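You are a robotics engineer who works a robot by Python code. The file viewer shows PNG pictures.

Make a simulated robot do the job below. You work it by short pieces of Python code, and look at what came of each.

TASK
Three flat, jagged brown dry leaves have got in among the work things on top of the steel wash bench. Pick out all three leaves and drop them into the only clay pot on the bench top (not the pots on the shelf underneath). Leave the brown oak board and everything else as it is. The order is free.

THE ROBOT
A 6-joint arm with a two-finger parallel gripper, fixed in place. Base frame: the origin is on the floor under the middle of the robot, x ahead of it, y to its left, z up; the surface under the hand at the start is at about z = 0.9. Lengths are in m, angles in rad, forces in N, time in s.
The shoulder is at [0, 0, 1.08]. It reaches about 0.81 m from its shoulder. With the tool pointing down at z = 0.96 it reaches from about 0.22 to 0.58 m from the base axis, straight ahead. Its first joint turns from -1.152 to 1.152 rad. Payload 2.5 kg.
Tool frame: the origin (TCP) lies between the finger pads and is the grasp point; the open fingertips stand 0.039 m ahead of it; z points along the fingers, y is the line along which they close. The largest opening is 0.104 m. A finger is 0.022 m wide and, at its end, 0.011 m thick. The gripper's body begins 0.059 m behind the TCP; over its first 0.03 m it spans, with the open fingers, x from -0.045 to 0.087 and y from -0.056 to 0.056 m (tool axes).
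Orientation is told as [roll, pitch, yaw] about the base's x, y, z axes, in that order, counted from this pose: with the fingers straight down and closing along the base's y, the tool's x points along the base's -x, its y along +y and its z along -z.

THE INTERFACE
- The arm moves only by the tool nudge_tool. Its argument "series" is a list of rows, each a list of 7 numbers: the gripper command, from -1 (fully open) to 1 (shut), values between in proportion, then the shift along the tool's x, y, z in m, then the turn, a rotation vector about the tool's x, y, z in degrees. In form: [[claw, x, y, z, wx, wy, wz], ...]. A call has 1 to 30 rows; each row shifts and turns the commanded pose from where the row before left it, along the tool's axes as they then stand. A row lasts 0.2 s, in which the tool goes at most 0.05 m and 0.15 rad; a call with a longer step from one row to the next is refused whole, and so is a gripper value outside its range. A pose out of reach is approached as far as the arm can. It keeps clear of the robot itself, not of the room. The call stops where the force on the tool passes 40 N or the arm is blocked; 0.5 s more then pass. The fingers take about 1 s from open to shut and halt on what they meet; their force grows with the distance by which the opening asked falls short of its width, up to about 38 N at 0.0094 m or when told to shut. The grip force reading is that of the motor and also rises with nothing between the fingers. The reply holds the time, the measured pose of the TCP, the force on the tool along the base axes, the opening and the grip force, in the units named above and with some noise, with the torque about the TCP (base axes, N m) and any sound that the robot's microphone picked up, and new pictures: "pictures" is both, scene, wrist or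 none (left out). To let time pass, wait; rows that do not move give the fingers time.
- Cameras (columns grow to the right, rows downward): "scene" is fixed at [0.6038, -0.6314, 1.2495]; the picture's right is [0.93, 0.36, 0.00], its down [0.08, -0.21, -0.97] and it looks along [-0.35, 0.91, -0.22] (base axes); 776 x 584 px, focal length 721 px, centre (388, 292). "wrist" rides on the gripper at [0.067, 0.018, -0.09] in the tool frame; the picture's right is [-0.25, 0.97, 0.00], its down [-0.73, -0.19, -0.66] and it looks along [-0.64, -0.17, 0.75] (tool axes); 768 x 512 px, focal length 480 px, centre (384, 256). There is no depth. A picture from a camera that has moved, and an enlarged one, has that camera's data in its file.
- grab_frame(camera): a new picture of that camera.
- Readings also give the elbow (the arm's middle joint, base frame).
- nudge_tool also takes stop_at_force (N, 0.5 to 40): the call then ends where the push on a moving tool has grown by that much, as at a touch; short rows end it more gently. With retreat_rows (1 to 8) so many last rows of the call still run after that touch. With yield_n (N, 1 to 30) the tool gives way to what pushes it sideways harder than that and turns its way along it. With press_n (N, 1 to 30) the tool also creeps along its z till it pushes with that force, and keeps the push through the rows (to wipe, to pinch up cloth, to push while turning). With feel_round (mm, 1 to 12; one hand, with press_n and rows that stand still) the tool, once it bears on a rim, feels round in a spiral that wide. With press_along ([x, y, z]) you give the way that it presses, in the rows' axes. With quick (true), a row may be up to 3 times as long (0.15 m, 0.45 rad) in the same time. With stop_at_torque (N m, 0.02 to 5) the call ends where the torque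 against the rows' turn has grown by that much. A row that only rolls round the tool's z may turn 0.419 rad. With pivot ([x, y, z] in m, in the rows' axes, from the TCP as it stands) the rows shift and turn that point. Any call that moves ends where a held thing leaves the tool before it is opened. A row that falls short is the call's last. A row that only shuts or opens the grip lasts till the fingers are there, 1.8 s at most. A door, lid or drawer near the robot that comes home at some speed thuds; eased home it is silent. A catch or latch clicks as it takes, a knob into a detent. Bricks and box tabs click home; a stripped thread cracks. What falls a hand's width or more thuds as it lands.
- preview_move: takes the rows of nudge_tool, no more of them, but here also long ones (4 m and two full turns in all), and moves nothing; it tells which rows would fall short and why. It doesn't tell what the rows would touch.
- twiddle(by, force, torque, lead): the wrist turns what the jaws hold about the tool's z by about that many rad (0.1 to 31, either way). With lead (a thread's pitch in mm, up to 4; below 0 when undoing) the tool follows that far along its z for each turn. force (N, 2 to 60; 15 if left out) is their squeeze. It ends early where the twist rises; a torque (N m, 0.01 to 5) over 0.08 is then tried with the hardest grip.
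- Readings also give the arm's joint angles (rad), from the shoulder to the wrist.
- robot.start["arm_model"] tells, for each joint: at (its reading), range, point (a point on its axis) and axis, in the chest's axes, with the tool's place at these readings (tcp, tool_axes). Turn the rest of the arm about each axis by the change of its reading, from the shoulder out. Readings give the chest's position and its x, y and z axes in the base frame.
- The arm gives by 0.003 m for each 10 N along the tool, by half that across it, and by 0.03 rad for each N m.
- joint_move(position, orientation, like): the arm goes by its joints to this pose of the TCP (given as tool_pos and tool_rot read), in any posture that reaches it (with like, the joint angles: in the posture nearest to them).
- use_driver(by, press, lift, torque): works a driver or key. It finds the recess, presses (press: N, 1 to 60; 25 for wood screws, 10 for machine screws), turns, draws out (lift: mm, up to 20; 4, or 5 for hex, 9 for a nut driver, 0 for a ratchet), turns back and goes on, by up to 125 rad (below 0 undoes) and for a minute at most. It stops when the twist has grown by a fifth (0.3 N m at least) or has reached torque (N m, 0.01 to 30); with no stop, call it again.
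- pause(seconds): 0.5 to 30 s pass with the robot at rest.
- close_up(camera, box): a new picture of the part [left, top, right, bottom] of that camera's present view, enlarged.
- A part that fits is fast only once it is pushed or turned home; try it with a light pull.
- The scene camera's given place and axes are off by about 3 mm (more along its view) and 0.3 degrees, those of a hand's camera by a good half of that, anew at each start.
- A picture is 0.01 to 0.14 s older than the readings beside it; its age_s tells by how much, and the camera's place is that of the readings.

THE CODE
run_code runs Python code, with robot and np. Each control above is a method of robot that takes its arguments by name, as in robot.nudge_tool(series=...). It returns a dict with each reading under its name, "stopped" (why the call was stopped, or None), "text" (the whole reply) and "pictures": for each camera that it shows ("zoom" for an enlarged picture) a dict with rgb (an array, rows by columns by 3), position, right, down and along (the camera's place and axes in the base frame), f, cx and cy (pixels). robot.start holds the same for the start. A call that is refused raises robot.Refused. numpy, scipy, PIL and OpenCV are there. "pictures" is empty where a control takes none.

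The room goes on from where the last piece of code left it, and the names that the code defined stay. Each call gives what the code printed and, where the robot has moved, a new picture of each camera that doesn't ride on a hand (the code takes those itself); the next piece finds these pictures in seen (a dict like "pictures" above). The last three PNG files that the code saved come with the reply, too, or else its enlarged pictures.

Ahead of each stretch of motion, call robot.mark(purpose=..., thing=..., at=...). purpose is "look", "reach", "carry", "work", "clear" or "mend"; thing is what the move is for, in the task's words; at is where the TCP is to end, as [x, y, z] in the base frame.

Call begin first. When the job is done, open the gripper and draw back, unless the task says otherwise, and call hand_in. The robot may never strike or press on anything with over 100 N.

Request:
begin()

```text
The code runs in /workdir/runs/start0.
clock: 0.0
tool_pos: [0.1847, 0.226, 1.3082]
tool_rot: [-0.001, 0.001, 0.0]
ft_force: [0.8, 0.8, 0.4]
moment: [0.03, -0.02, 0.02]
finger_gap: 0.1038
grip_force: 0.1
joint angles: [-0.885, 0.045, 0.0, 1.218, -0.908, 2.398, -0.023]
elbow: [0.0266, 0.0338, 1.4114]
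chest position: [-0.0002, -0.0006, 1.0801]
chest axes: [[1.0, 0.0004, 0.0], [-0.0004, 1.0, 0.0], [0.0, 0.0, 1.0]]
at 0 s; pictures: scene
```

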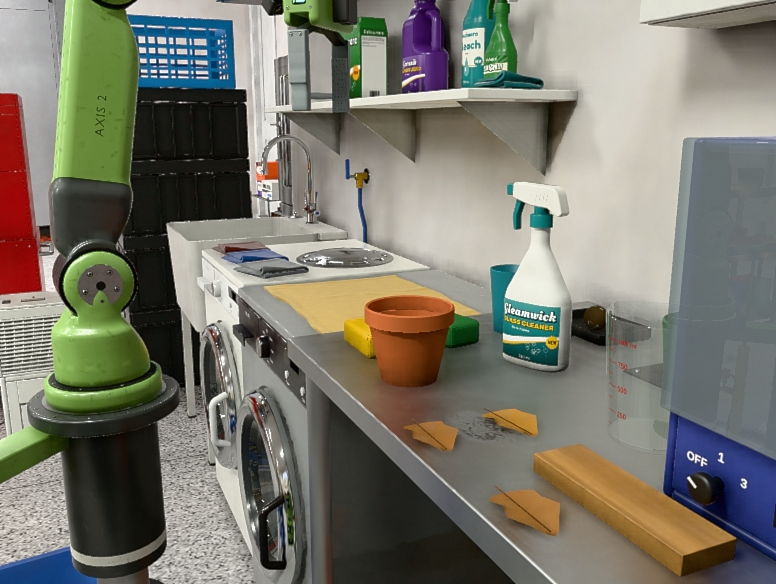

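```python
from PIL import Image
print({k:v for k,v in robot.start.items() if k not in('pictures','text')})
sc=robot.start['pictures']['scene']
print({k:v for k,v in sc.items() if k!='rgb'})
w=robot.grab_frame(camera='wrist')['pictures']['wrist']
print({k:v for k,v in w.items() if k!='rgb'})
Image.fromarray(w['rgb']).save('w0.png')
z=robot.close_up(camera='scene',box=[340,270,620,570])['pictures']['zoom']
print({k:v for k,v in z.items() if k!='rgb'}, z['rgb'].shape)
Image.fromarray(z['rgb']).save('z0.png')
```

```text
{'stopped': None, 'clock': 0.0, 'tool_pos': [0.1847, 0.226, 1.3082], 'tool_rot': [-0.001, 0.001, 0.0], 'ft_force': [0.8, 0.8, 0.4], 'moment': [0.03, -0.02, 0.02], 'finger_gap': 0.1038, 'grip_force': 0.1, 'joint angles': [-0.885, 0.045, 0.0, 1.218, -0.908, 2.398, -0.023], 'elbow': [0.0266, 0.0338, 1.4114], 'chest position': [-0.0002, -0.0006, 1.0801], 'chest axes': [[1.0, 0.0004, 0.0], [-0.0004, 1.0, 0.0], [0.0, 0.0, 1.0]], 'arm_model': {'at': [-0.88541, 0.04468, 0.0, 1.21894, -0.90809, 2.39773, -0.02269], 'range': [[-1.11701, 1.11701], [-1.46608, 2.05949], [0.0, 0.0], [0.03491, 2.56563], [-2.86234, 2.86234], [-2.86234, 2.86234], [-3.00197, 3.00197]], 'point': [[0.0, 0.0, -0.115], [0.0, 0.0, 0.0], [0.0028, 0.0034, 0.0989], [0.0266, 0.0326, 0.3284], [0.0735, 0.0899, 0.3806], [0.1843, 0.2254, 0.4362], [0.1843, 0.2255, 0.3722]], 'axis': [[0.0, 0.0, -1.0], [-0.7742, 0.633, 0.0], [0.0, 0.0, 0.0], [-0.7742, 0.633, 0.0], [0.6034, 0.7379, 0.3023], [0.02, 0.8661, -0.4995], [0.0002, 0.0008, -1.0]], 'slides': [False, False, False, False, False, False, False], 'tcp': [0.1844, 0.2256, 0.2277], 'tool_axes': [[-1.0, 0.0003, -0.0002], [0.0003, 1.0, 0.0008], [0.0002, 0.0008, -1.0]]}}
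{'position': array([ 0.6038, -0.6314,  1.2495]), 'right': array([0.9338, 0.3577, 0.    ]), 'down': array([ 0.0796, -0.2077, -0.9749]), 'along': array([-0.3487,  0.9104, -0.2224]), 'f': 721.4, 'cx': 388.0, 'cy': 292.0, 'age_s': 0.017}
{'position': array([0.117 , 0.2441, 1.3974]), 'right': array([2.535e-01, 9.674e-01, 8.000e-04]), 'down': array([ 0.7294, -0.1915,  0.6567]), 'along': array([ 0.6354, -0.1659, -0.7541]), 'f': 480.4, 'cx': 384.0, 'cy': 256.0, 'age_s': 0.025}
{'position': array([ 0.6038, -0.6314,  1.2495]), 'right': array([0.9338, 0.3577, 0.    ]), 'down': array([ 0.0796, -0.2077, -0.9749]), 'along': array([-0.3487,  0.9104, -0.2224]), 'f': 1404.4, 'cx': 208.9, 'cy': 42.8, 'age_s': 0.017} (584, 776, 3)
at 0 s; pictures: w0.png, z0.png
```

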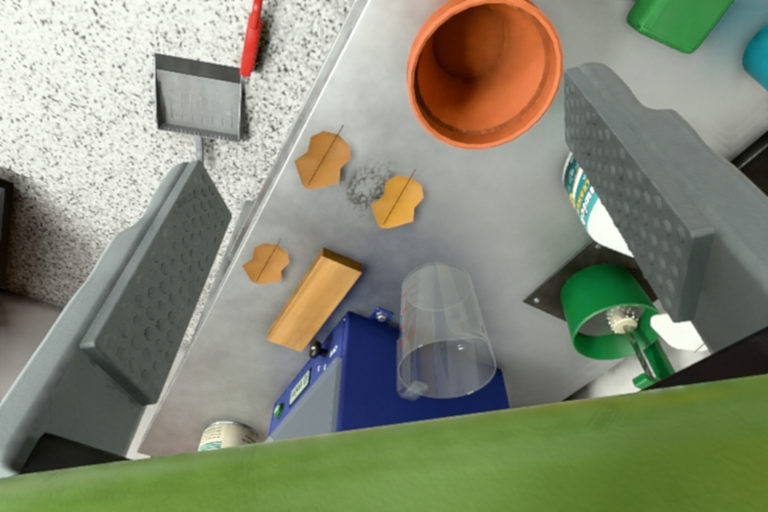

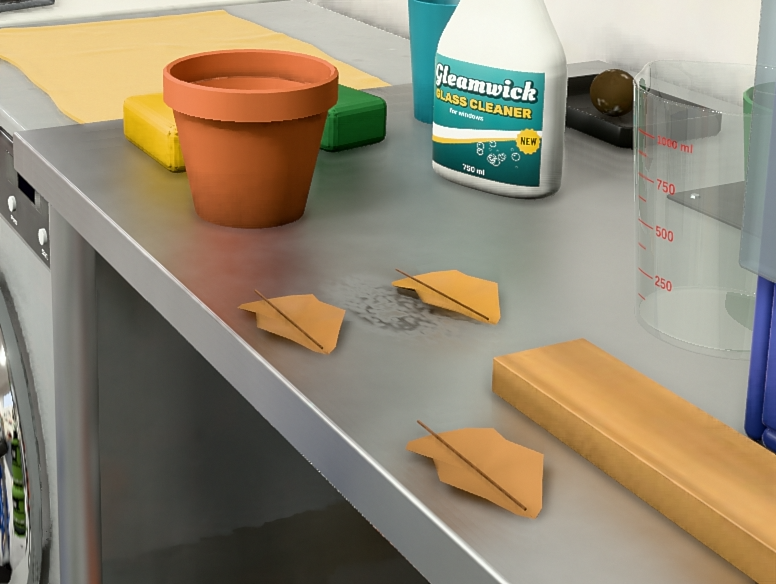

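```python
def zoom(cam,box):
    return robot.close_up(camera=cam,box=box)['pictures']['zoom']
Z={}
Z['sA']=zoom('scene',[390,400,480,468]); Z['sB']=zoom('scene',[466,388,556,456]); Z['sC']=zoom('scene',[476,472,576,547])
Z['wA']=zoom('wrist',[264,118,384,198]); Z['wB']=zoom('wrist',[338,160,458,240]); Z['wC']=zoom('wrist',[208,222,328,302])
for k in 'ABC':
    a=Z['s'+k]['rgb'];b=Z['w'+k]['rgb']
    print(a.shape,b.shape)
    im=np.zeros((max(a.shape[0],b.shape[0]),a.shape[1]+b.shape[1],3),np.uint8)
    im[:a.shape[0],:a.shape[1]]=a; im[:b.shape[0],a.shape[1]:]=b
    Image.fromarray(im).save(f'leaf{k}.png')
```

```text
(584, 776, 3) (512, 768, 3)
(584, 776, 3) (512, 768, 3)
(584, 776, 3) (512, 768, 3)
at 0 s; pictures: leafA.png, leafB.png, leafC.png
```

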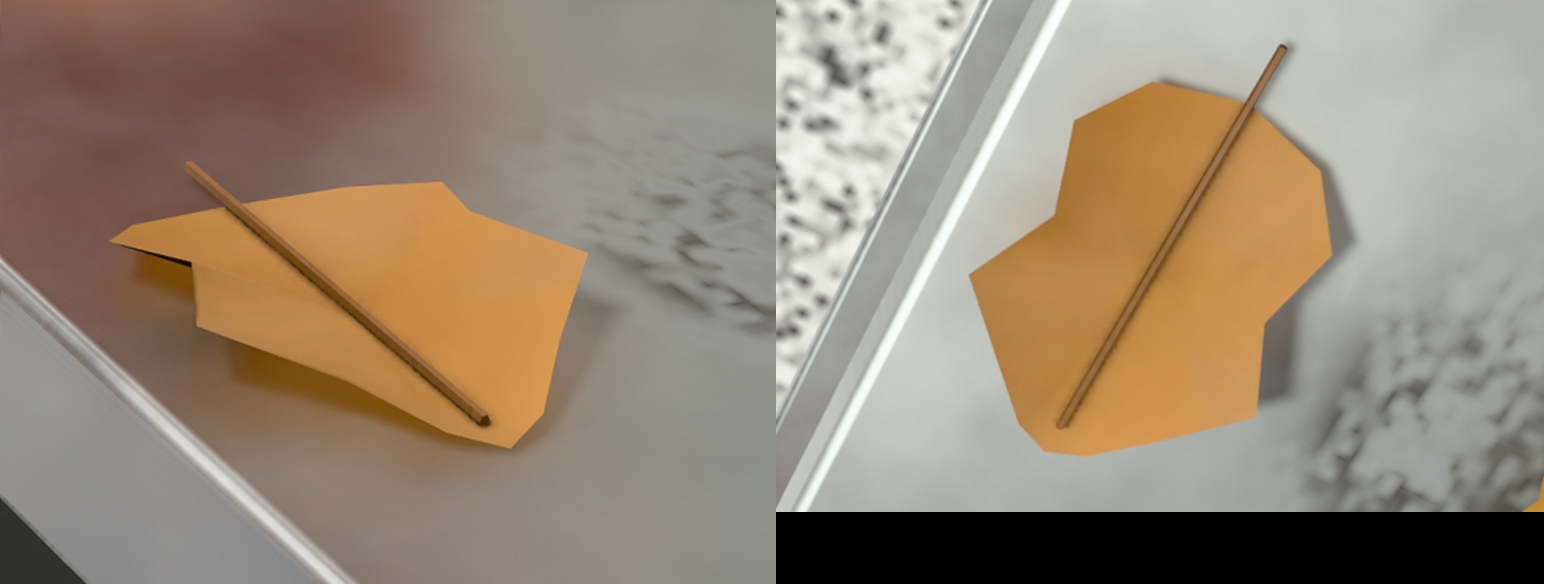

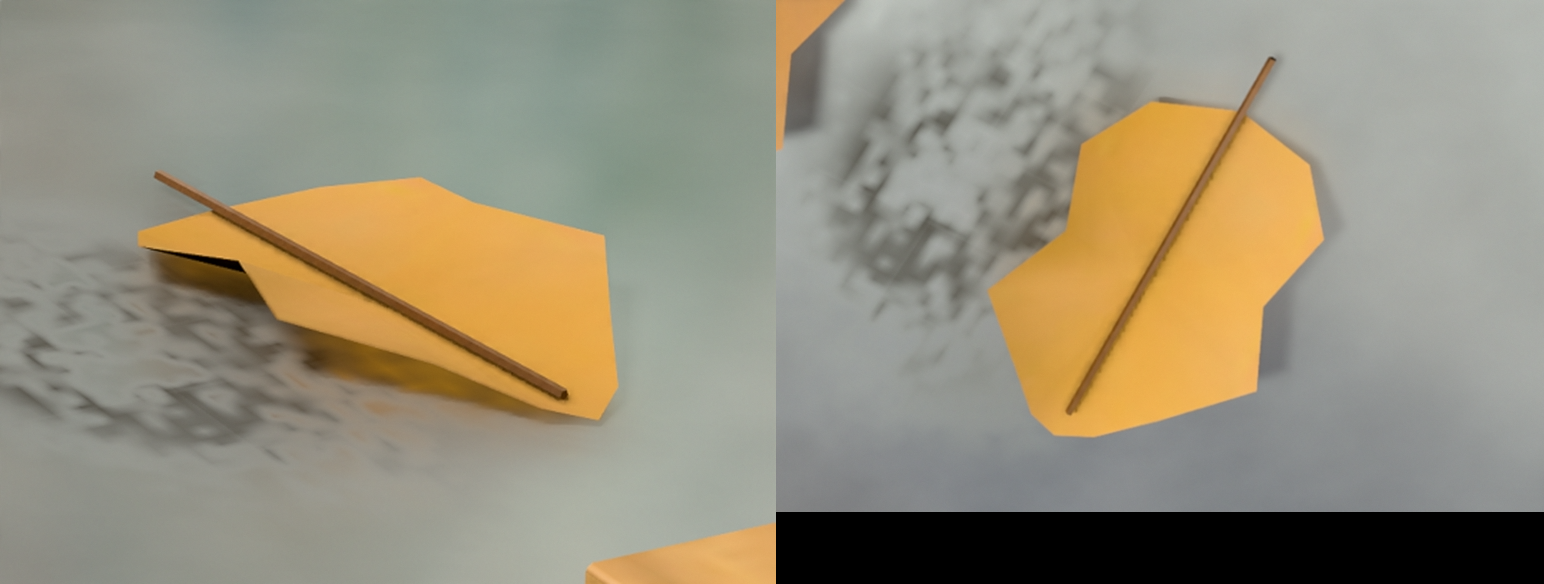

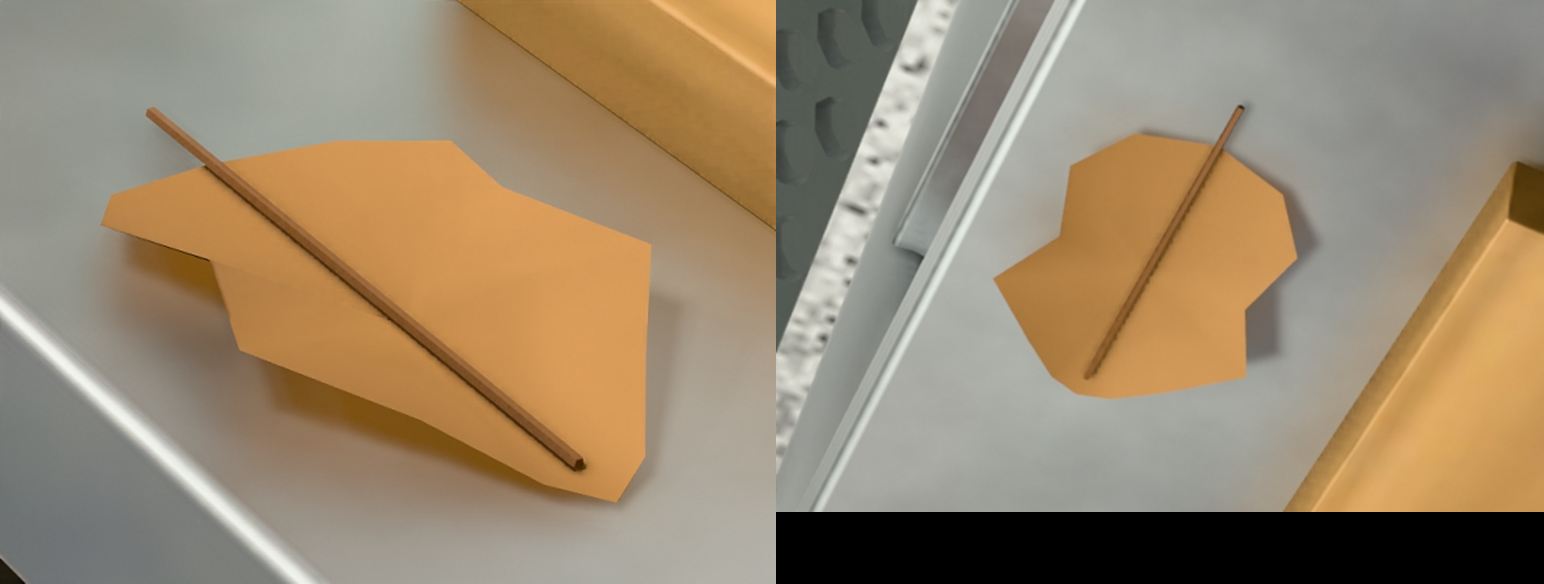

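```python
np.set_printoptions(precision=4,suppress=True)
def ray(c,u,v):
    d=c['along']+c['right']*(u-c['cx'])/c['f']+c['down']*(v-c['cy'])/c['f']
    return np.array(c['position']),d/np.linalg.norm(d)
def tri(*rs):
    A=np.zeros((3,3));b=np.zeros(3)
    for o,d in rs:
        M=np.eye(3)-np.outer(d,d);A+=M;b+=M@o
    p=np.linalg.solve(A,b)
    e=[np.linalg.norm(np.cross(p-o,d)) for o,d in rs]
    return p,max(e)
def onz(c,u,v,z):
    o,d=ray(c,u,v);return o+d*(z-o[2])/d[2]
def proj(c,p):
    q=np.array(p)-c['position'];a=q@c['along']
    return np.array([c['cx']+c['f']*(q@c['right'])/a,c['cy']+c['f']*(q@c['down'])/a])
names=['stemtop','stemend','tip','L1','Lnotch','L2','R1','Rnotch','R2']
P={'A':[((189,164),(1283,47)),((486,421),(1061,426)),((511,448),(1045,451)),((197,326),(969,274)),((192,263),(1055,215)),((109,241),(1074,121)),((588,254),(1256,417)),((470,211),(1265,323)),((443,182),(1332,254))],
'B':[((156,175),(1272,60)),((564,395),(1071,411)),((600,420),(1054,435)),((276,319),(988,291)),((240,261),(1066,233)),((139,245),(1082,144)),((605,236),(1257,391)),((473,202),(1263,307)),((421,177),(1323,239))],
'C':[((150,111),(1241,106)),((580,465),(1089,377)),((617,502),(1078,394)),((240,350),(993,278)),((212,260),(1060,236)),((101,225),(1071,165)),((651,244),(1246,377)),((502,186),(1246,310)),((451,141),(1297,258))]}
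L={}
for k in 'ABC':
    L[k]={}
    for n,(s,w_) in zip(names,P[k]):
        p,e=tri(ray(Z['s'+k],*s),ray(Z['w'+k],w_[0]-776,w_[1]))
        L[k][n]=p
        print(k,n,p,round(e,4))
Z['sP']=zoom('scene',[335,280,485,395]); Z['wP']=zoom('wrist',[365,0,605,160])
Image.fromarray(Z['sP']['rgb']).save('sP.png');Image.fromarray(Z['wP']['rgb']).save('wP.png')
```

```text
A stemtop [0.3375 0.1411 0.9051] 0.0012
A stemend [0.4    0.077  0.9046] 0.0012
A tip [0.4049 0.0719 0.9039] 0.0012
A L1 [0.3615 0.0751 0.9123] 0.0012
A Lnotch [0.3543 0.094  0.9121] 0.0011
A L2 [0.3394 0.1028 0.9094] 0.0012
A R1 [0.4028 0.1152 0.9123] 0.0011
A Rnotch [0.3842 0.123  0.9125] 0.001
A R2 [0.3757 0.1382 0.9093] 0.0012
B stemtop [0.4115 0.206  0.9051] 0.0007
B stemend [0.4807 0.1498 0.9048] 0.0009
B tip [0.4863 0.1448 0.9042] 0.001
B L1 [0.4429 0.1432 0.9127] 0.0008
B Lnotch [0.4338 0.1611 0.9126] 0.0008
B L2 [0.4177 0.1685 0.9096] 0.001
B R1 [0.4794 0.1879 0.9126] 0.0008
B Rnotch [0.4599 0.1934 0.9127] 0.0008
B R2 [0.4497 0.2075 0.9096] 0.001
C stemtop [0.4692 0.0121 0.9051] 0.0012
C stemend [ 0.5327 -0.051   0.9049] 0.001
C tip [ 0.5376 -0.0561  0.9042] 0.001
C L1 [ 0.4942 -0.0538  0.9126] 0.0012
C Lnotch [ 0.4869 -0.0349  0.9125] 0.0012
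C L2 [ 0.4717 -0.0261  0.9095] 0.0012
C R1 [ 0.5349 -0.0131  0.9128] 0.0011
C Rnotch [ 0.5162 -0.0053  0.9127] 0.001
C R2 [0.5076 0.0095 0.9096] 0.0011
at 0 s; pictures: sP.png, wP.png
```

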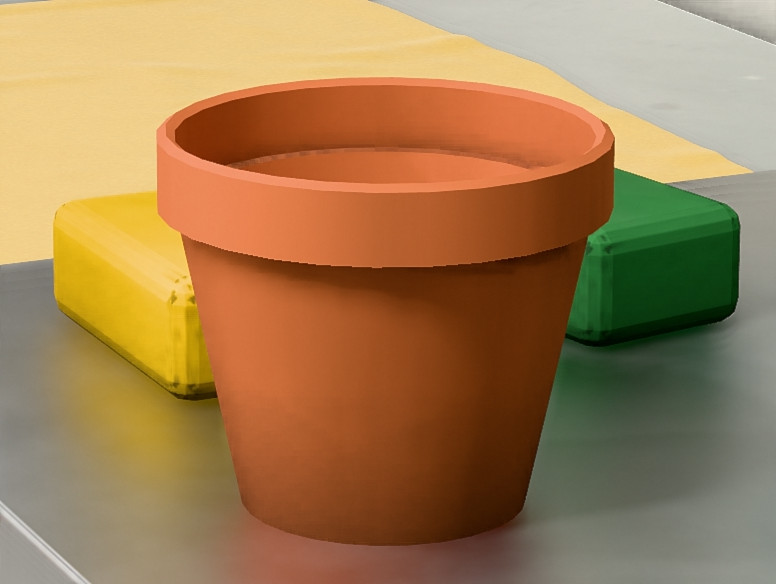

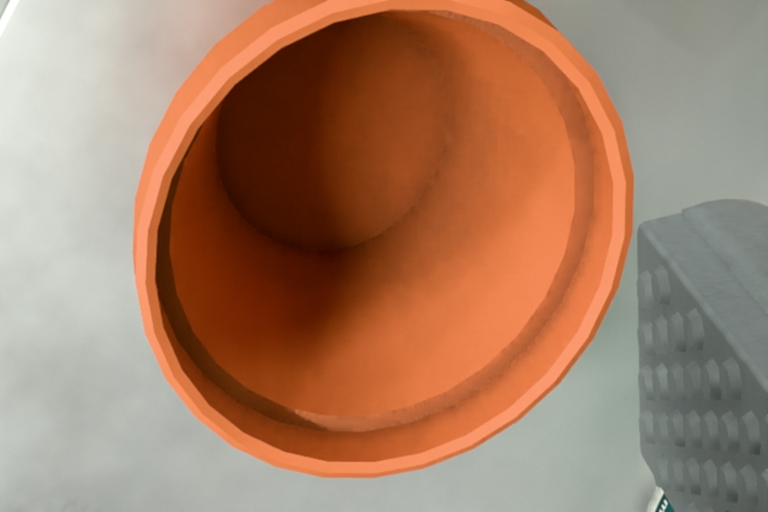

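```python
from scipy.optimize import least_squares
# inner edge of the top rim
sp=[(175,133),(380,85),(596,135),(390,183),(250,172),(530,170),(250,97),(520,98)]
wp=[(156,250),(612,195),(350,462),(520,400),(200,130),(400,10),(580,325),(200,395),(530,45)]
def res(x):
    r=[]
    for c,pts in((Z['sP'],sp),(Z['wP'],wp)):
        t=np.linspace(0,2*np.pi,720)
        C=np.array([proj(c,[x[0]+x[3]*np.cos(a),x[1]+x[3]*np.sin(a),x[2]]) for a in t])
        for p in pts: r.append(np.min(np.linalg.norm(C-p,axis=1)))
    return r
o=least_squares(res,[0.29,0.28,1.01,0.055],diff_step=1e-3);print(o.x,np.round(o.fun,1))
pot=o.x
print('pot base front',onz(Z['sP'],383,546,0.901),onz(Z['sP'],241,505,0.901),onz(Z['sP'],525,505,0.901))
# board
for s,w_ in [((533,455),(322,254)),((580,444),(362,270)),((683,560),(267,338)),((736,539),(302,352))]:
    print('board',tri(ray(sc,*s),ray(w,*w_)))
print('edge',[onz(sc,*p,0.901) for p in[(290,340),(420,458),(555,583)]])
print('bottle',onz(sc,535,368,0.901),'jug',onz(sc,645,450,0.901),onz(w,440,290,0.901))
print('blue',onz(sc,665,493,0.901),onz(sc,775,558,0.901))
# top-down mosaic
import cv2
def topdown(c,z=0.901,x0=0.1,x1=0.9,y0=-0.3,y1=0.6,s=1000):
    xs=np.arange(x1,x0,-1/s);ys=np.arange(y1,y0,-1/s)
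    X,Y=np.meshgrid(xs,ys,indexing='ij');Q=np.stack([X,Y,np.full_like(X,z)],-1)-c['position']
    a=Q@c['along'];u=c['cx']+c['f']*(Q@c['right'])/a;v=c['cy']+c['f']*(Q@c['down'])/a
    return cv2.remap(c['rgb'],u.astype('f4'),v.astype('f4'),cv2.INTER_LINEAR)
Image.fromarray(topdown(w)).save('td.png')
z=zoom('scene',[480,120,776,480]);Image.fromarray(z['rgb']).save('z1.png')
```

```text
[0.283  0.2857 1.0078 0.0575] [4.7 0.5 4.3 3.5 2.5 2.5 2.3 0.5 1.8 1.4 2.1 0.8 1.7 3.3 1.9 0.7 0.7]
pot base front [0.2955 0.2543 0.901 ] [0.2477 0.2709 0.901 ] [0.3217 0.2993 0.901 ]
board (array([0.4966, 0.0617, 0.9205]), np.float64(0.0014910348475185924))
board (array([0.5382, 0.1045, 0.9206]), np.float64(0.0022314190853395957))
board (array([ 0.6384, -0.0793,  0.9192]), np.float64(0.0010736307676714593))
board (array([ 0.6794, -0.0373,  0.9228]), np.float64(0.00018426811641617235))
edge [array([0.0333, 0.3973, 0.901 ]), array([0.3784, 0.0539, 0.901 ]), array([ 0.547 , -0.1166,  0.901 ])]
bottle [0.443  0.3992 0.901 ] jug [0.6049 0.1619 0.901 ] [0.6197 0.1973 0.901 ]
blue [0.6264 0.0669 0.901 ] [ 0.7126 -0.0171  0.901 ]
at 0 s; pictures: td.png, z1.png
```

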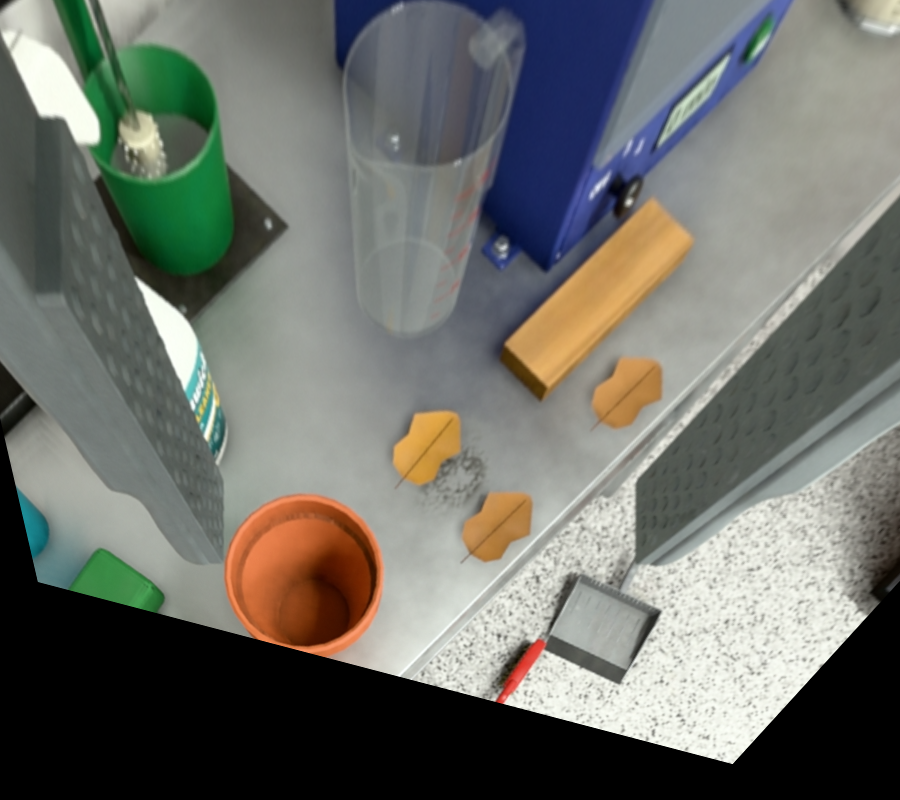

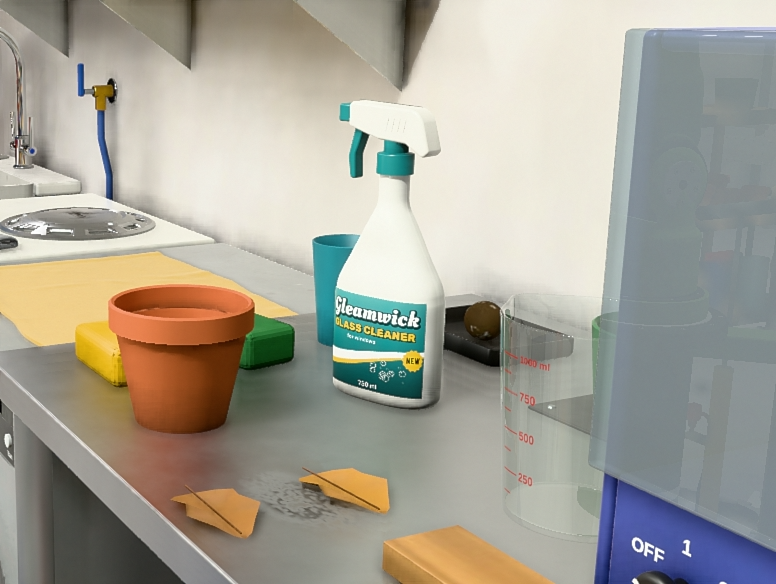

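```python
from scipy.spatial.transform import Rotation as Rot, Slerp
R0=np.diag([-1.,1,-1])
def Rof(rpy): return Rot.from_euler('xyz',rpy).as_matrix()@R0
def claw(g): return float(np.clip(1-g/0.052,-1,1))
S={'p':np.array(robot.start['tool_pos']),'R':Rof(robot.start['tool_rot']),'g':0.104}
def bez(ctrl,n=400):
    t=np.linspace(0,1,n)[:,None];pts=[np.array(c,float)[None]*np.ones((n,1)) for c in ctrl]
    while len(pts)>1: pts=[(1-t)*a+t*b for a,b in zip(pts,pts[1:])]
    return pts[0]
def plan(ctrl,R1,g1,st=None,vmax=0.042,nmin=3,gwin=(0,0.7),rwin=(0.05,0.85)):
    st=st or S
    C=bez([st['p']]+list(ctrl));s=np.r_[0,np.cumsum(np.linalg.norm(np.diff(C,axis=0),axis=1))]
    sl=Slerp([0,1],Rot.from_matrix([st['R'],R1]))
    for n in range(nmin,31):
        k=np.arange(n)+0.5;v=np.minimum(1,np.minimum(k,n-k)/2.5);u=np.cumsum(v)/v.sum()
        rows=[];p=st['p'];R=st['R'];ok=True;ps=[]
        for ui in u:
            q=np.array([np.interp(ui*s[-1],s,C[:,i]) for i in range(3)])
            a=np.clip((ui-rwin[0])/(rwin[1]-rwin[0]),0,1);Rn=sl(a).as_matrix()
            b=np.clip((ui-gwin[0])/(gwin[1]-gwin[0]),0,1)
            d=R.T@(q-p);rv=Rot.from_matrix(R.T@Rn).as_rotvec()
            if np.linalg.norm(d)>vmax or np.linalg.norm(rv)>0.14: ok=False
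            rows.append([claw(st['g']+(g1-st['g'])*b)]+[float(x) for x in d]+[float(x) for x in np.degrees(rv)]);p=q;R=Rn;ps.append(q)
        if ok: return rows,{'p':p,'R':R,'g':g1},np.array(ps)
    raise Exception('too long')
def show(r): print({k:r[k] for k in('clock','stopped','tool_pos','tool_rot','ft_force','finger_gap','grip_force','joint angles') if k in r}, [l for l in r['text'].split('\n') if 'sound' in l.lower() or 'heard' in l.lower()])
def go(ctrl,R1,g1,extra={},**kw):
    rows,st,_=plan(ctrl,R1,g1,**kw)
    r=robot.nudge_tool(series=rows,**extra);S.update(st);show(r);print('cmd',S['p']);return r
G={}
for k in 'ABC':
    l=L[k];ax=l['stemend']-l['stemtop'];ax[2]=0;ax/=np.linalg.norm(ax)
    c=(l['Lnotch']+l['Rnotch'])/2-0.001*ax
    G[k]=(c[:2],np.arctan2(ax[1],ax[0]));print(k,G[k],np.degrees(G[k][1]))
c,yaw=G['A']
rows,st,ps=plan([[0.27,0.16,1.25],[*c,1.10],[*c,0.985]],Rof([0,0,yaw]),0.074)
print(len(rows));print(robot.preview_move(series=rows)['text'])
def longrow(st,p,R):
    return [0.]+list(st['R'].T@(np.array(p)-st['p']))+list(np.degrees(Rot.from_matrix(st['R'].T@R).as_rotvec())),{'p':np.array(p),'R':R}
rows=[];st=S
for k in 'ABC':
    c,yaw=G[k]
    for p in ([*c,0.99],[*c,0.94],[*c,1.08],[*pot[:2],1.09],[*pot[:2],1.03],[*pot[:2],1.09]):
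        r_,st=longrow(st,p,Rof([0,0,yaw]));rows.append([float(x) for x in r_])
print(robot.preview_move(series=rows)['text'])
z=zoom('scene',[230,0,400,128]);Image.fromarray(z['rgb']).save('z1.png')
```

```text
A (array([0.3686, 0.1092]), np.float64(-0.7980877452770366)) -45.7270594854861
B (array([0.4461, 0.1779]), np.float64(-0.6818256011114902)) -39.065729307658756
C (array([ 0.5008, -0.0194]), np.float64(-0.782225929041656)) -44.8182443597867
13
every row is in reach
every row is in reach
at 0 s; pictures: scene, z1.png
```

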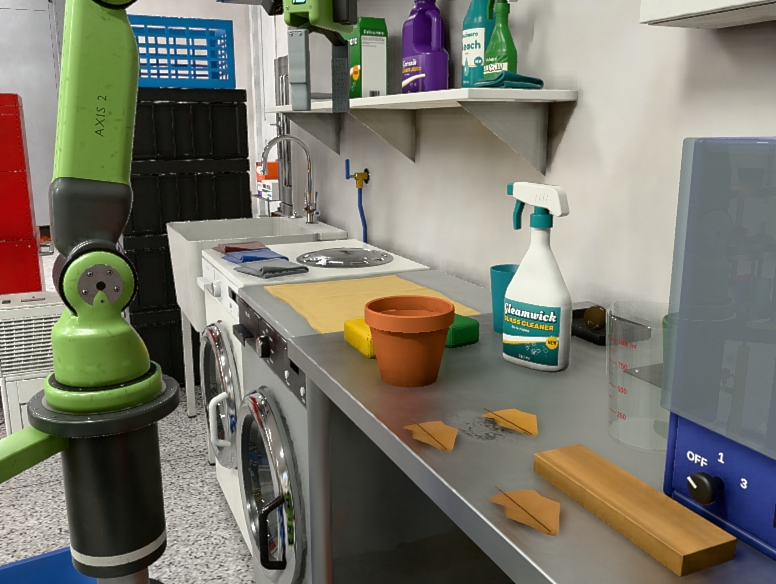

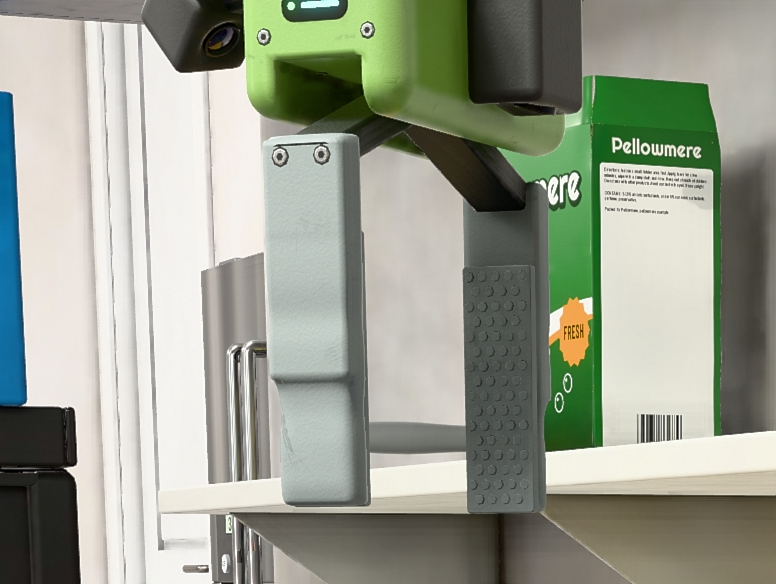

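```python
zopen=z
def onplane(c,u,v,p0,n):
    o,d=ray(c,u,v);return o+d*((np.array(p0)-o)@n)/(d@n)
p0=np.array(robot.start['tool_pos'])
for uv in[(467,512),(531,513),(464,266),(530,265)]: print('far pad',onplane(zopen,*uv,p0+[0,0.052,0],np.array([0,1.,0]))-p0)
c,yaw=G['A']
robot.mark(purpose='reach',thing='first dry leaf',at=[float(c[0]),float(c[1]),0.95])
r=go([[0.27,0.16,1.25],[*c,1.10],[*c,0.985]],Rof([0,0,yaw]),0.072,extra={'pictures':'wrist'})
w1=robot.grab_frame(camera='wrist');rd=w1;w1=w1['pictures']['wrist'];Image.fromarray(w1['rgb']).save('w1.png')
z1=zoom('scene',[340,300,540,470]);Image.fromarray(z1['rgb']).save('z1.png')
print(rd['text'])
```

```text
far pad [-0.0097  0.052  -0.0387]
far pad [ 0.011   0.052  -0.0391]
far pad [-0.0093  0.052   0.0307]
far pad [0.0117 0.052  0.0303]
{'clock': 3.1, 'stopped': None, 'tool_pos': [0.3682, 0.1097, 0.9843], 'tool_rot': [0.0, 0.003, -0.796], 'ft_force': [0.1, -0.1, 0.0], 'finger_gap': 0.0718, 'grip_force': 0.1, 'joint angles': [-0.288, 0.466, 0.0, 1.881, -0.243, 0.929, 0.838]} []
cmd [0.3686 0.1092 0.985 ]
taken
at 3 s; pictures: scene, w1.png, z1.png
```

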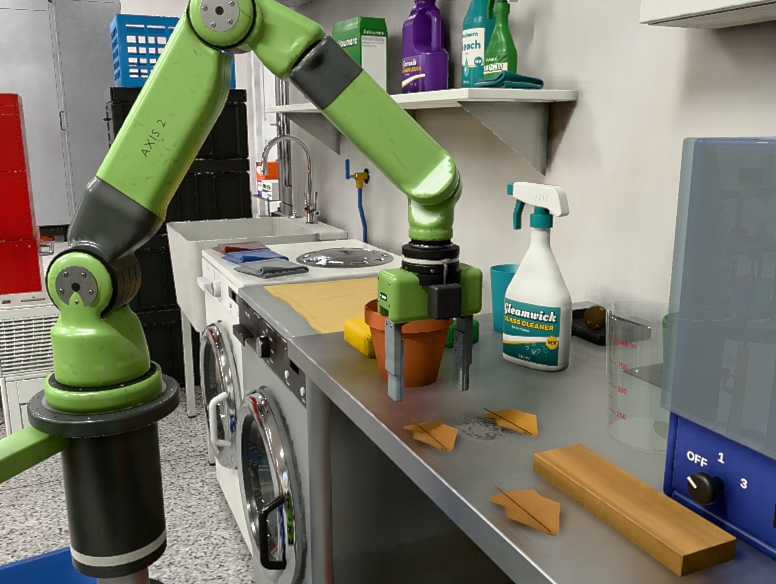

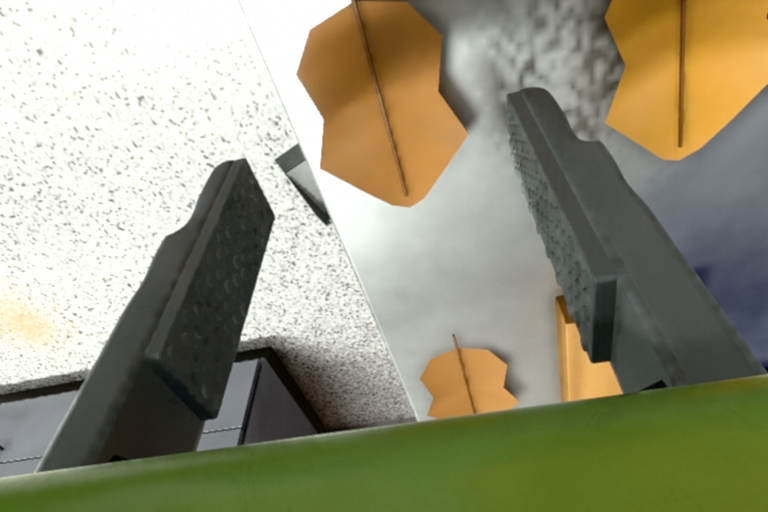

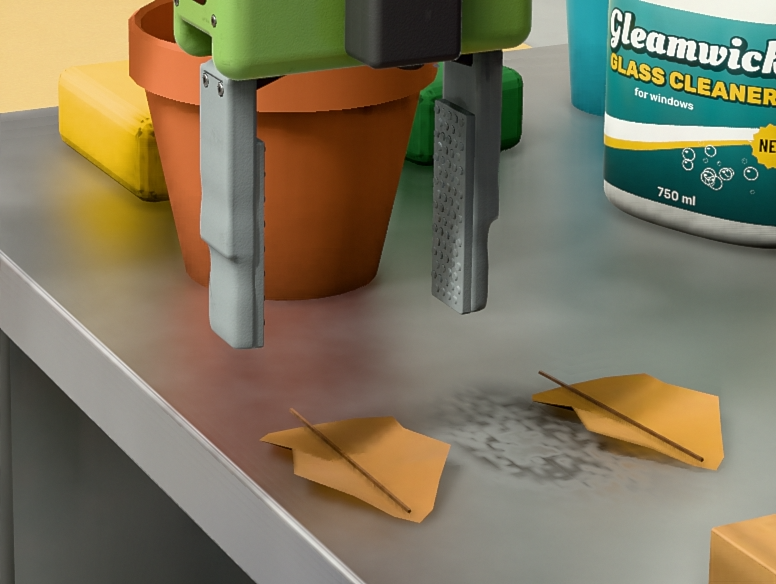

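```python
p=np.array(r['tool_pos']);R=Rof(r['tool_rot'])
def tl(q): return R.T@(q-p)
for uv in[(464,313),(432,292),(467,114),(435,99)]: print('right pad (scene)',tl(onplane(z1,*uv,p+R[:,1]*0.0359,R[:,1])))
print('pred',[proj(z1,p+R@np.array([x,y,0.039])) for x in(-0.011,0.011) for y in(-0.0359,0.0359)])
print('pred wrist',[proj(w1,p+R@np.array([x,y,0.039])) for x in(-0.011,0.011) for y in(-0.0359,0.0359)])
for uv in[(245,158),(274,217)]: print('left pad (wrist)',tl(onplane(w1,*uv,p-R[:,1]*0.0359,R[:,1])))
wp1={'stemend':(406,194),'tip':(409,207),'L1':(321,167),'Lnotch':(324,122),'L2':(297,73),'R1':(468,133),'Rnotch':(439,91),'R2':(442,36)}
for n,uv in wp1.items():
    i=names.index(n);q,e=tri(ray(w1,*uv),ray(Z['sA'],*P['A'][i][0]));print(n,q,round(e,4),q-L['A'][n],tl(q))
# bench edge
print([onz(w1,*uv,0.901)@np.array([.7071,.7071,0]) for uv in[(240,0),(330,222),(417,420)]])
```

```text
right pad (scene) [-0.0162  0.0359  0.0275]
right pad (scene) [0.006  0.0359 0.0277]
right pad (scene) [-0.0148  0.0359 -0.0407]
right pad (scene) [ 0.007   0.0359 -0.0401]
pred [array([260.3914, 372.6625]), array([455.6877, 340.2336]), array([232.7456, 349.3162]), array([424.4224, 318.405 ])]
pred wrist [array([287.269 , 202.2196]), array([511.5698, 151.9256]), array([258.7281, 142.5722]), array([504.6416,  81.2781])]
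left pad (wrist) [ 0.0136 -0.0359  0.0257]
left pad (wrist) [-0.0064 -0.0359  0.025 ]
stemend [0.3992 0.0767 0.9047] 0.002 [-0.0009 -0.0003  0.0001] [-0.0455 -0.001   0.0795]
tip [0.404  0.0713 0.9041] 0.0021 [-0.0008 -0.0006  0.0002] [-0.0527 -0.0013  0.08  ]
L1 [0.3609 0.0754 0.9125] 0.0016 [-0.0005  0.0003  0.0003] [-0.0197 -0.0292  0.0717]
Lnotch [0.3541 0.093  0.913 ] 0.0016 [-0.0002 -0.0011  0.0009] [-0.0023 -0.0218  0.0713]
L2 [0.3389 0.103  0.9098] 0.0015 [-0.0005  0.0002  0.0004] [ 0.0155 -0.0256  0.0746]
R1 [0.402  0.1148 0.9123] 0.0019 [-0.0008 -0.0004 -0.    ] [-0.0203  0.0277  0.0719]
Rnotch [0.3836 0.1226 0.9127] 0.0016 [-0.0005 -0.0004  0.0002] [-0.0018  0.02    0.0716]
R2 [0.3753 0.1374 0.9097] 0.0018 [-0.0004 -0.0008  0.0005] [0.0146 0.0244 0.0746]
[np.float64(0.2997198901530879), np.float64(0.2977074249292088), np.float64(0.29838274625160965)]
at 3 s; pictures: none, as the robot has not moved
```

```python
za=zoom('wrist',[180,130,330,230]);zb=zoom('wrist',[450,70,600,170]);zc=zoom('scene',[375,350,485,433])
im=np.concatenate([za['rgb'],zb['rgb']],1);Image.fromarray(im).save('tips.png');Image.fromarray(zc['rgb']).save('tips2.png')
Image.fromarray(np.concatenate([cv2.resize(w['rgb'][140:240,150:270],None,fx=6,fy=6,interpolation=cv2.INTER_CUBIC),cv2.resize(w['rgb'][55:155,520:640],None,fx=6,fy=6,interpolation=cv2.INTER_CUBIC)],1)).save('tips0.png')
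```

```text
at 3 s; pictures: tips.png, tips2.png, tips0.png
```

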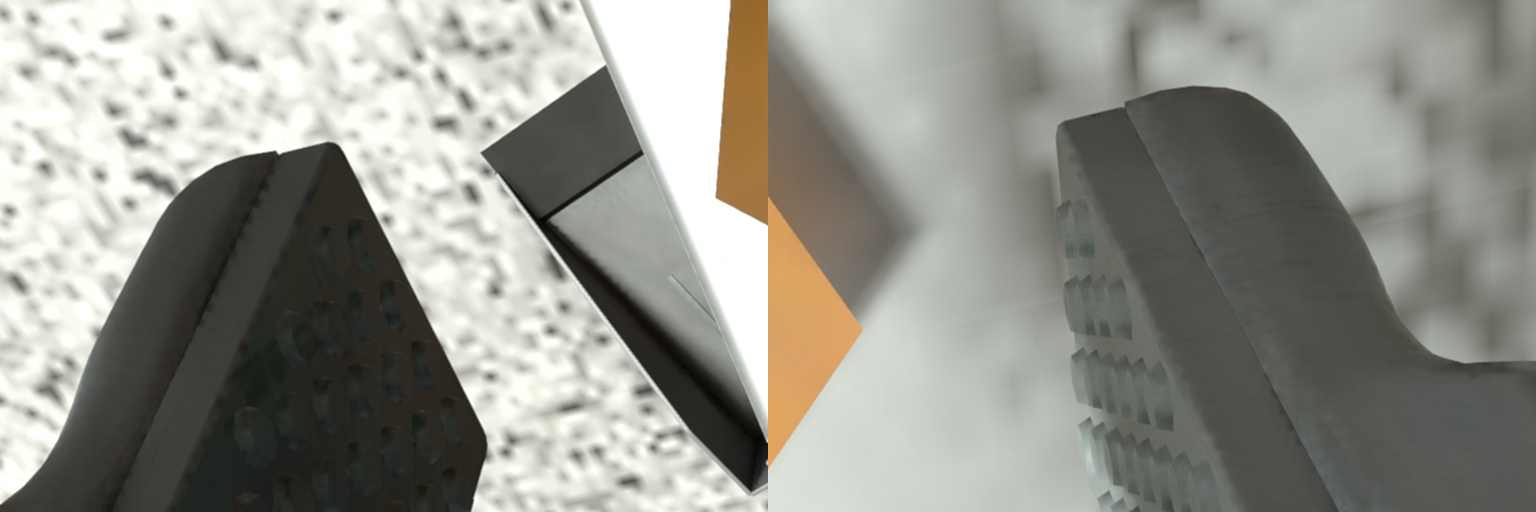

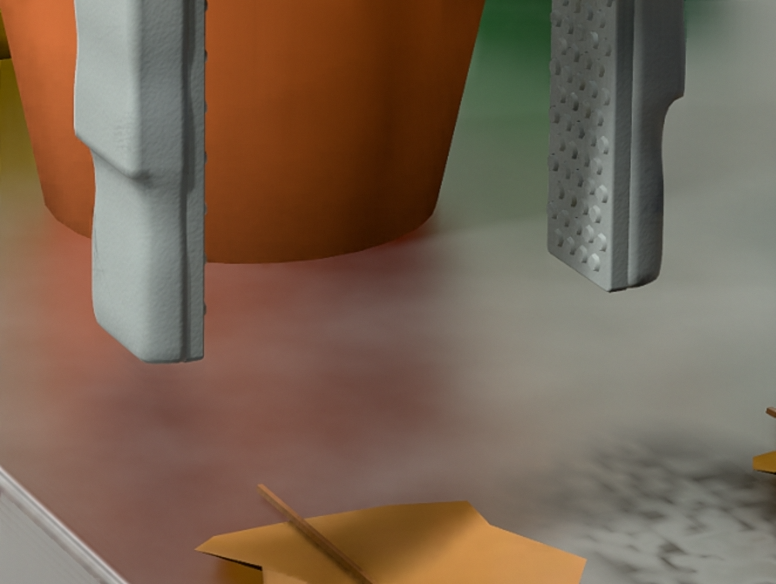

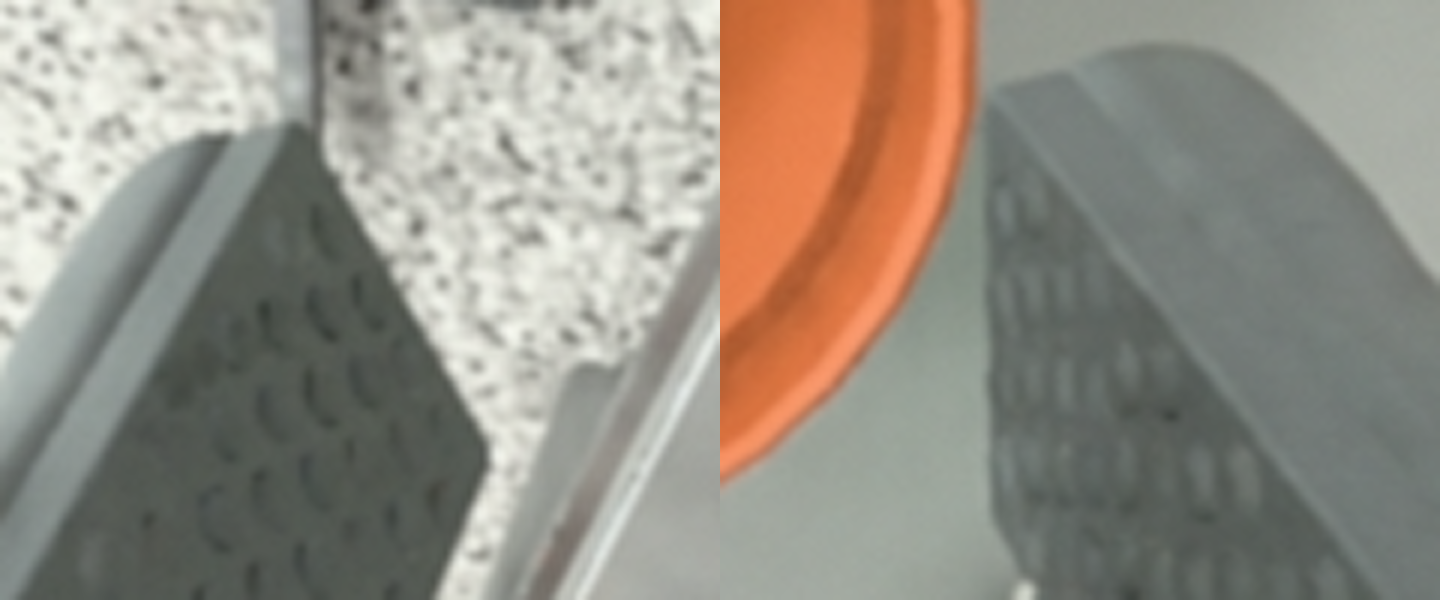

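```python
def tipfit(cL,uvL,cR,uvR,p,R,x):
    a=R.T@(onplane(cL,*uvL,p+R[:,0]*x,R[:,0])-p);b=R.T@(onplane(cR,*uvR,p+R[:,0]*x,R[:,0])-p);return a,b,b[1]-a[1]
Rs=Rof(robot.start['tool_rot'])
print('open',tipfit(w,(150+302/6,140+118/6),w,(520+(984-720)/6,55+90/6),p0,Rs,0.011))
print('open',tipfit(w,(150+492/6,140+452/6),w,(520+(994-720)/6,55+520/6),p0,Rs,-0.011))
print('72',tipfit(za,(334,140),zb,(1056-768,122),p,R,0.011))
print('72',tl(onplane(za,489,443,p-R[:,0]*0.011,R[:,0])))
q,e=tri(ray(za,489,443),ray(zc,205,360));print(tl(q),e,q)
q,e=tri(ray(zb,1056-768,122),ray(zc,547,251));print(tl(q),e,q)
```

```text
open (array([ 0.011 , -0.0537,  0.0389]), array([0.011 , 0.0524, 0.0383]), np.float64(0.10609067792058566))
open (array([-0.011 , -0.0545,  0.04  ]), array([-0.011 ,  0.0528,  0.0391]), np.float64(0.10728372102393151))
72 (array([ 0.011 , -0.0384,  0.0315]), array([0.011 , 0.0349, 0.0313]), np.float64(0.0733183443259538))
72 [-0.011  -0.0387  0.0322]
[-0.0104 -0.0362  0.0303] 0.0017690638075424222 [0.3496 0.077  0.954 ]
[0.0105 0.0363 0.0306] 0.0016547937612832388 [0.3868 0.1427 0.9537]
at 3 s; pictures: none, as the robot has not moved
```

```python
c,yaw=G['A'];RA=Rof([0,0,yaw])
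robot.mark(purpose='reach',thing='first dry leaf',at=[float(c[0]),float(c[1]),0.93])
r=go([[*c,0.9335]],RA,0.066,nmin=4)
if abs(r['ft_force'][2])<4:
    r=go([[*c,0.9305]],RA,0.050,nmin=3,gwin=(0,0.75))
w2=robot.grab_frame(camera='wrist')['pictures']['wrist'];Image.fromarray(w2['rgb']).save('w1.png')
z1=zoom('scene',[375,385,495,475]);Image.fromarray(z1['rgb']).save('z1.png')
```

```text
{'clock': 4.3, 'stopped': None, 'tool_pos': [0.369, 0.1086, 0.9322], 'tool_rot': [0.0, 0.0, -0.798], 'ft_force': [0.5, 0.5, 0.0], 'finger_gap': 0.0658, 'grip_force': 0.0, 'joint angles': [-0.284, 0.576, 0.0, 1.929, -0.188, 0.742, 0.887]} []
cmd [0.3686 0.1092 0.9335]
{'clock': 5.1, 'stopped': None, 'tool_pos': [0.3684, 0.1093, 0.9314], 'tool_rot': [0.0, 0.0, -0.798], 'ft_force': [0.0, 0.2, -0.1], 'finger_gap': 0.0497, 'grip_force': 0.0, 'joint angles': [-0.286, 0.578, 0.0, 1.936, -0.185, 0.73, 0.892]} []
cmd [0.3686 0.1092 0.9305]
at 5 s; pictures: scene, w1.png, z1.png
```

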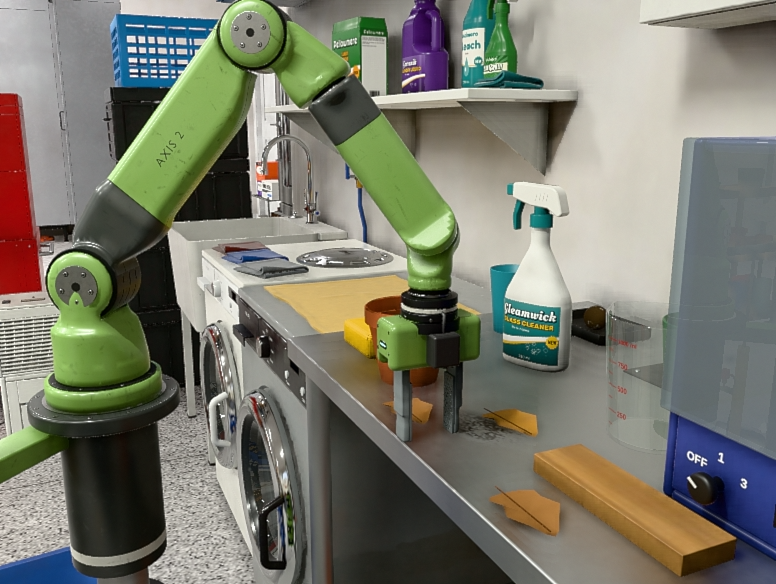

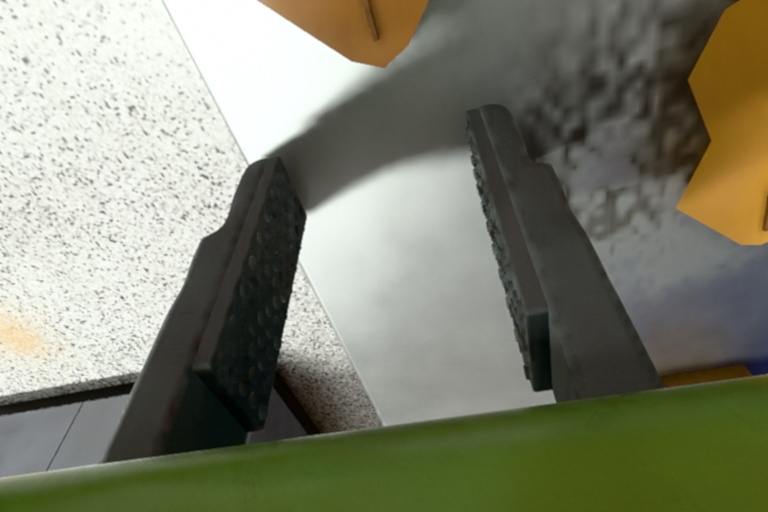

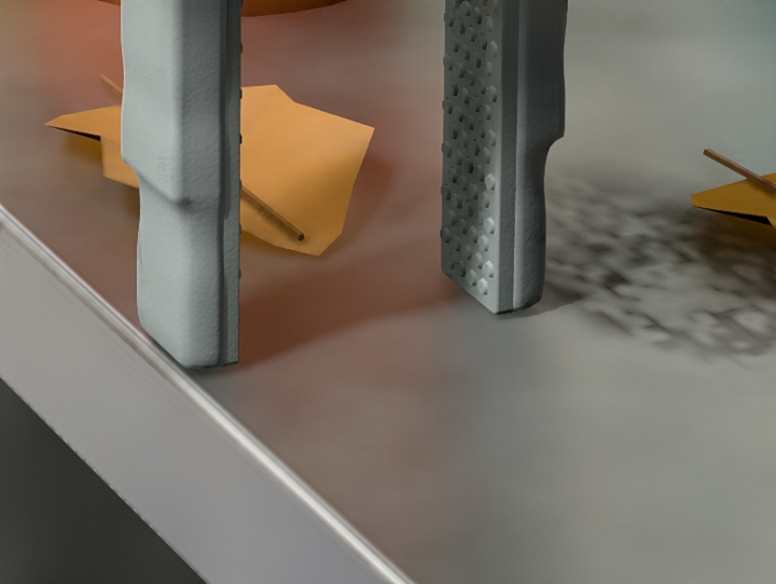

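```python
print(r['text'])
p=np.array(r['tool_pos']);R=Rof(r['tool_rot'])
za=zoom('wrist',[210,130,360,230]);zb=zoom('wrist',[420,80,570,180]);zd=zoom('wrist',[240,0,450,140]);ze=zoom('scene',[370,380,450,440])
Image.fromarray(np.concatenate([za['rgb'],zb['rgb']],1)).save('tips.png');Image.fromarray(zd['rgb']).save('zd.png');Image.fromarray(ze['rgb']).save('ze.png')
for n,uv in {'stemtop':(102,76),'stemend':(302,237),'tip':(319,255),'L1':(104,176),'Lnotch':(101,136),'L2':(45,125),'R1':(375,128),'Rnotch':(295,102),'R2':(277,84)}.items():
    q=onz(z1,*uv,L['A'][n][2]);print(n,q,tl(q),tl(q)-tl(L['A'][n]))
```

```text
clock: 5.1
tool_pos: [0.3684, 0.1093, 0.9314]
tool_rot: [0.0, 0.0, -0.798]
ft_force: [0.0, 0.2, -0.1]
moment: [0.01, -0.03, -0.01]
finger_gap: 0.0497
grip_force: 0.0
joint angles: [-0.286, 0.578, 0.0, 1.936, -0.185, 0.73, 0.892]
elbow: [0.1935, 0.0548, 1.3415]
joints allow a turn about the tool's z of: [2.094, -3.84]
chest position: [-0.0002, -0.0006, 1.0801]
chest axes: [[1.0, 0.0, 0.0], [0.0, 1.0, 0.0], [0.0, 0.0, 1.0]]
stemtop [0.288  0.2034 0.9051] [0.1235 0.0081 0.0263] [0.0792 0.008  0.    ]
stemend [0.3514 0.141  0.9046] [0.0346 0.0099 0.0268] [0.0798 0.0098 0.    ]
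tip [0.3565 0.1356 0.9039] [0.0271 0.0098 0.0275] [0.0794 0.0098 0.    ]
L1 [0.3132 0.1378 0.9123] [ 0.0589 -0.0196  0.0191] [0.0786 0.0092 0.    ]
Lnotch [0.3055 0.1566 0.9121] [ 0.0778 -0.0121  0.0193] [0.0789 0.0087 0.    ]
L2 [0.2908 0.1644 0.9094] [ 0.0936 -0.0171  0.022 ] [0.078  0.0082 0.    ]
R1 [0.3535 0.1789 0.9123] [0.0602 0.038  0.0191] [0.0801 0.0092 0.    ]
Rnotch [0.3349 0.186  0.9125] [0.0782 0.0296 0.0189] [0.0795 0.0087 0.    ]
R2 [0.326  0.2016 0.9093] [0.0957 0.0341 0.0221] [0.0801 0.0087 0.    ]
at 5 s; pictures: tips.png, zd.png, ze.png
```

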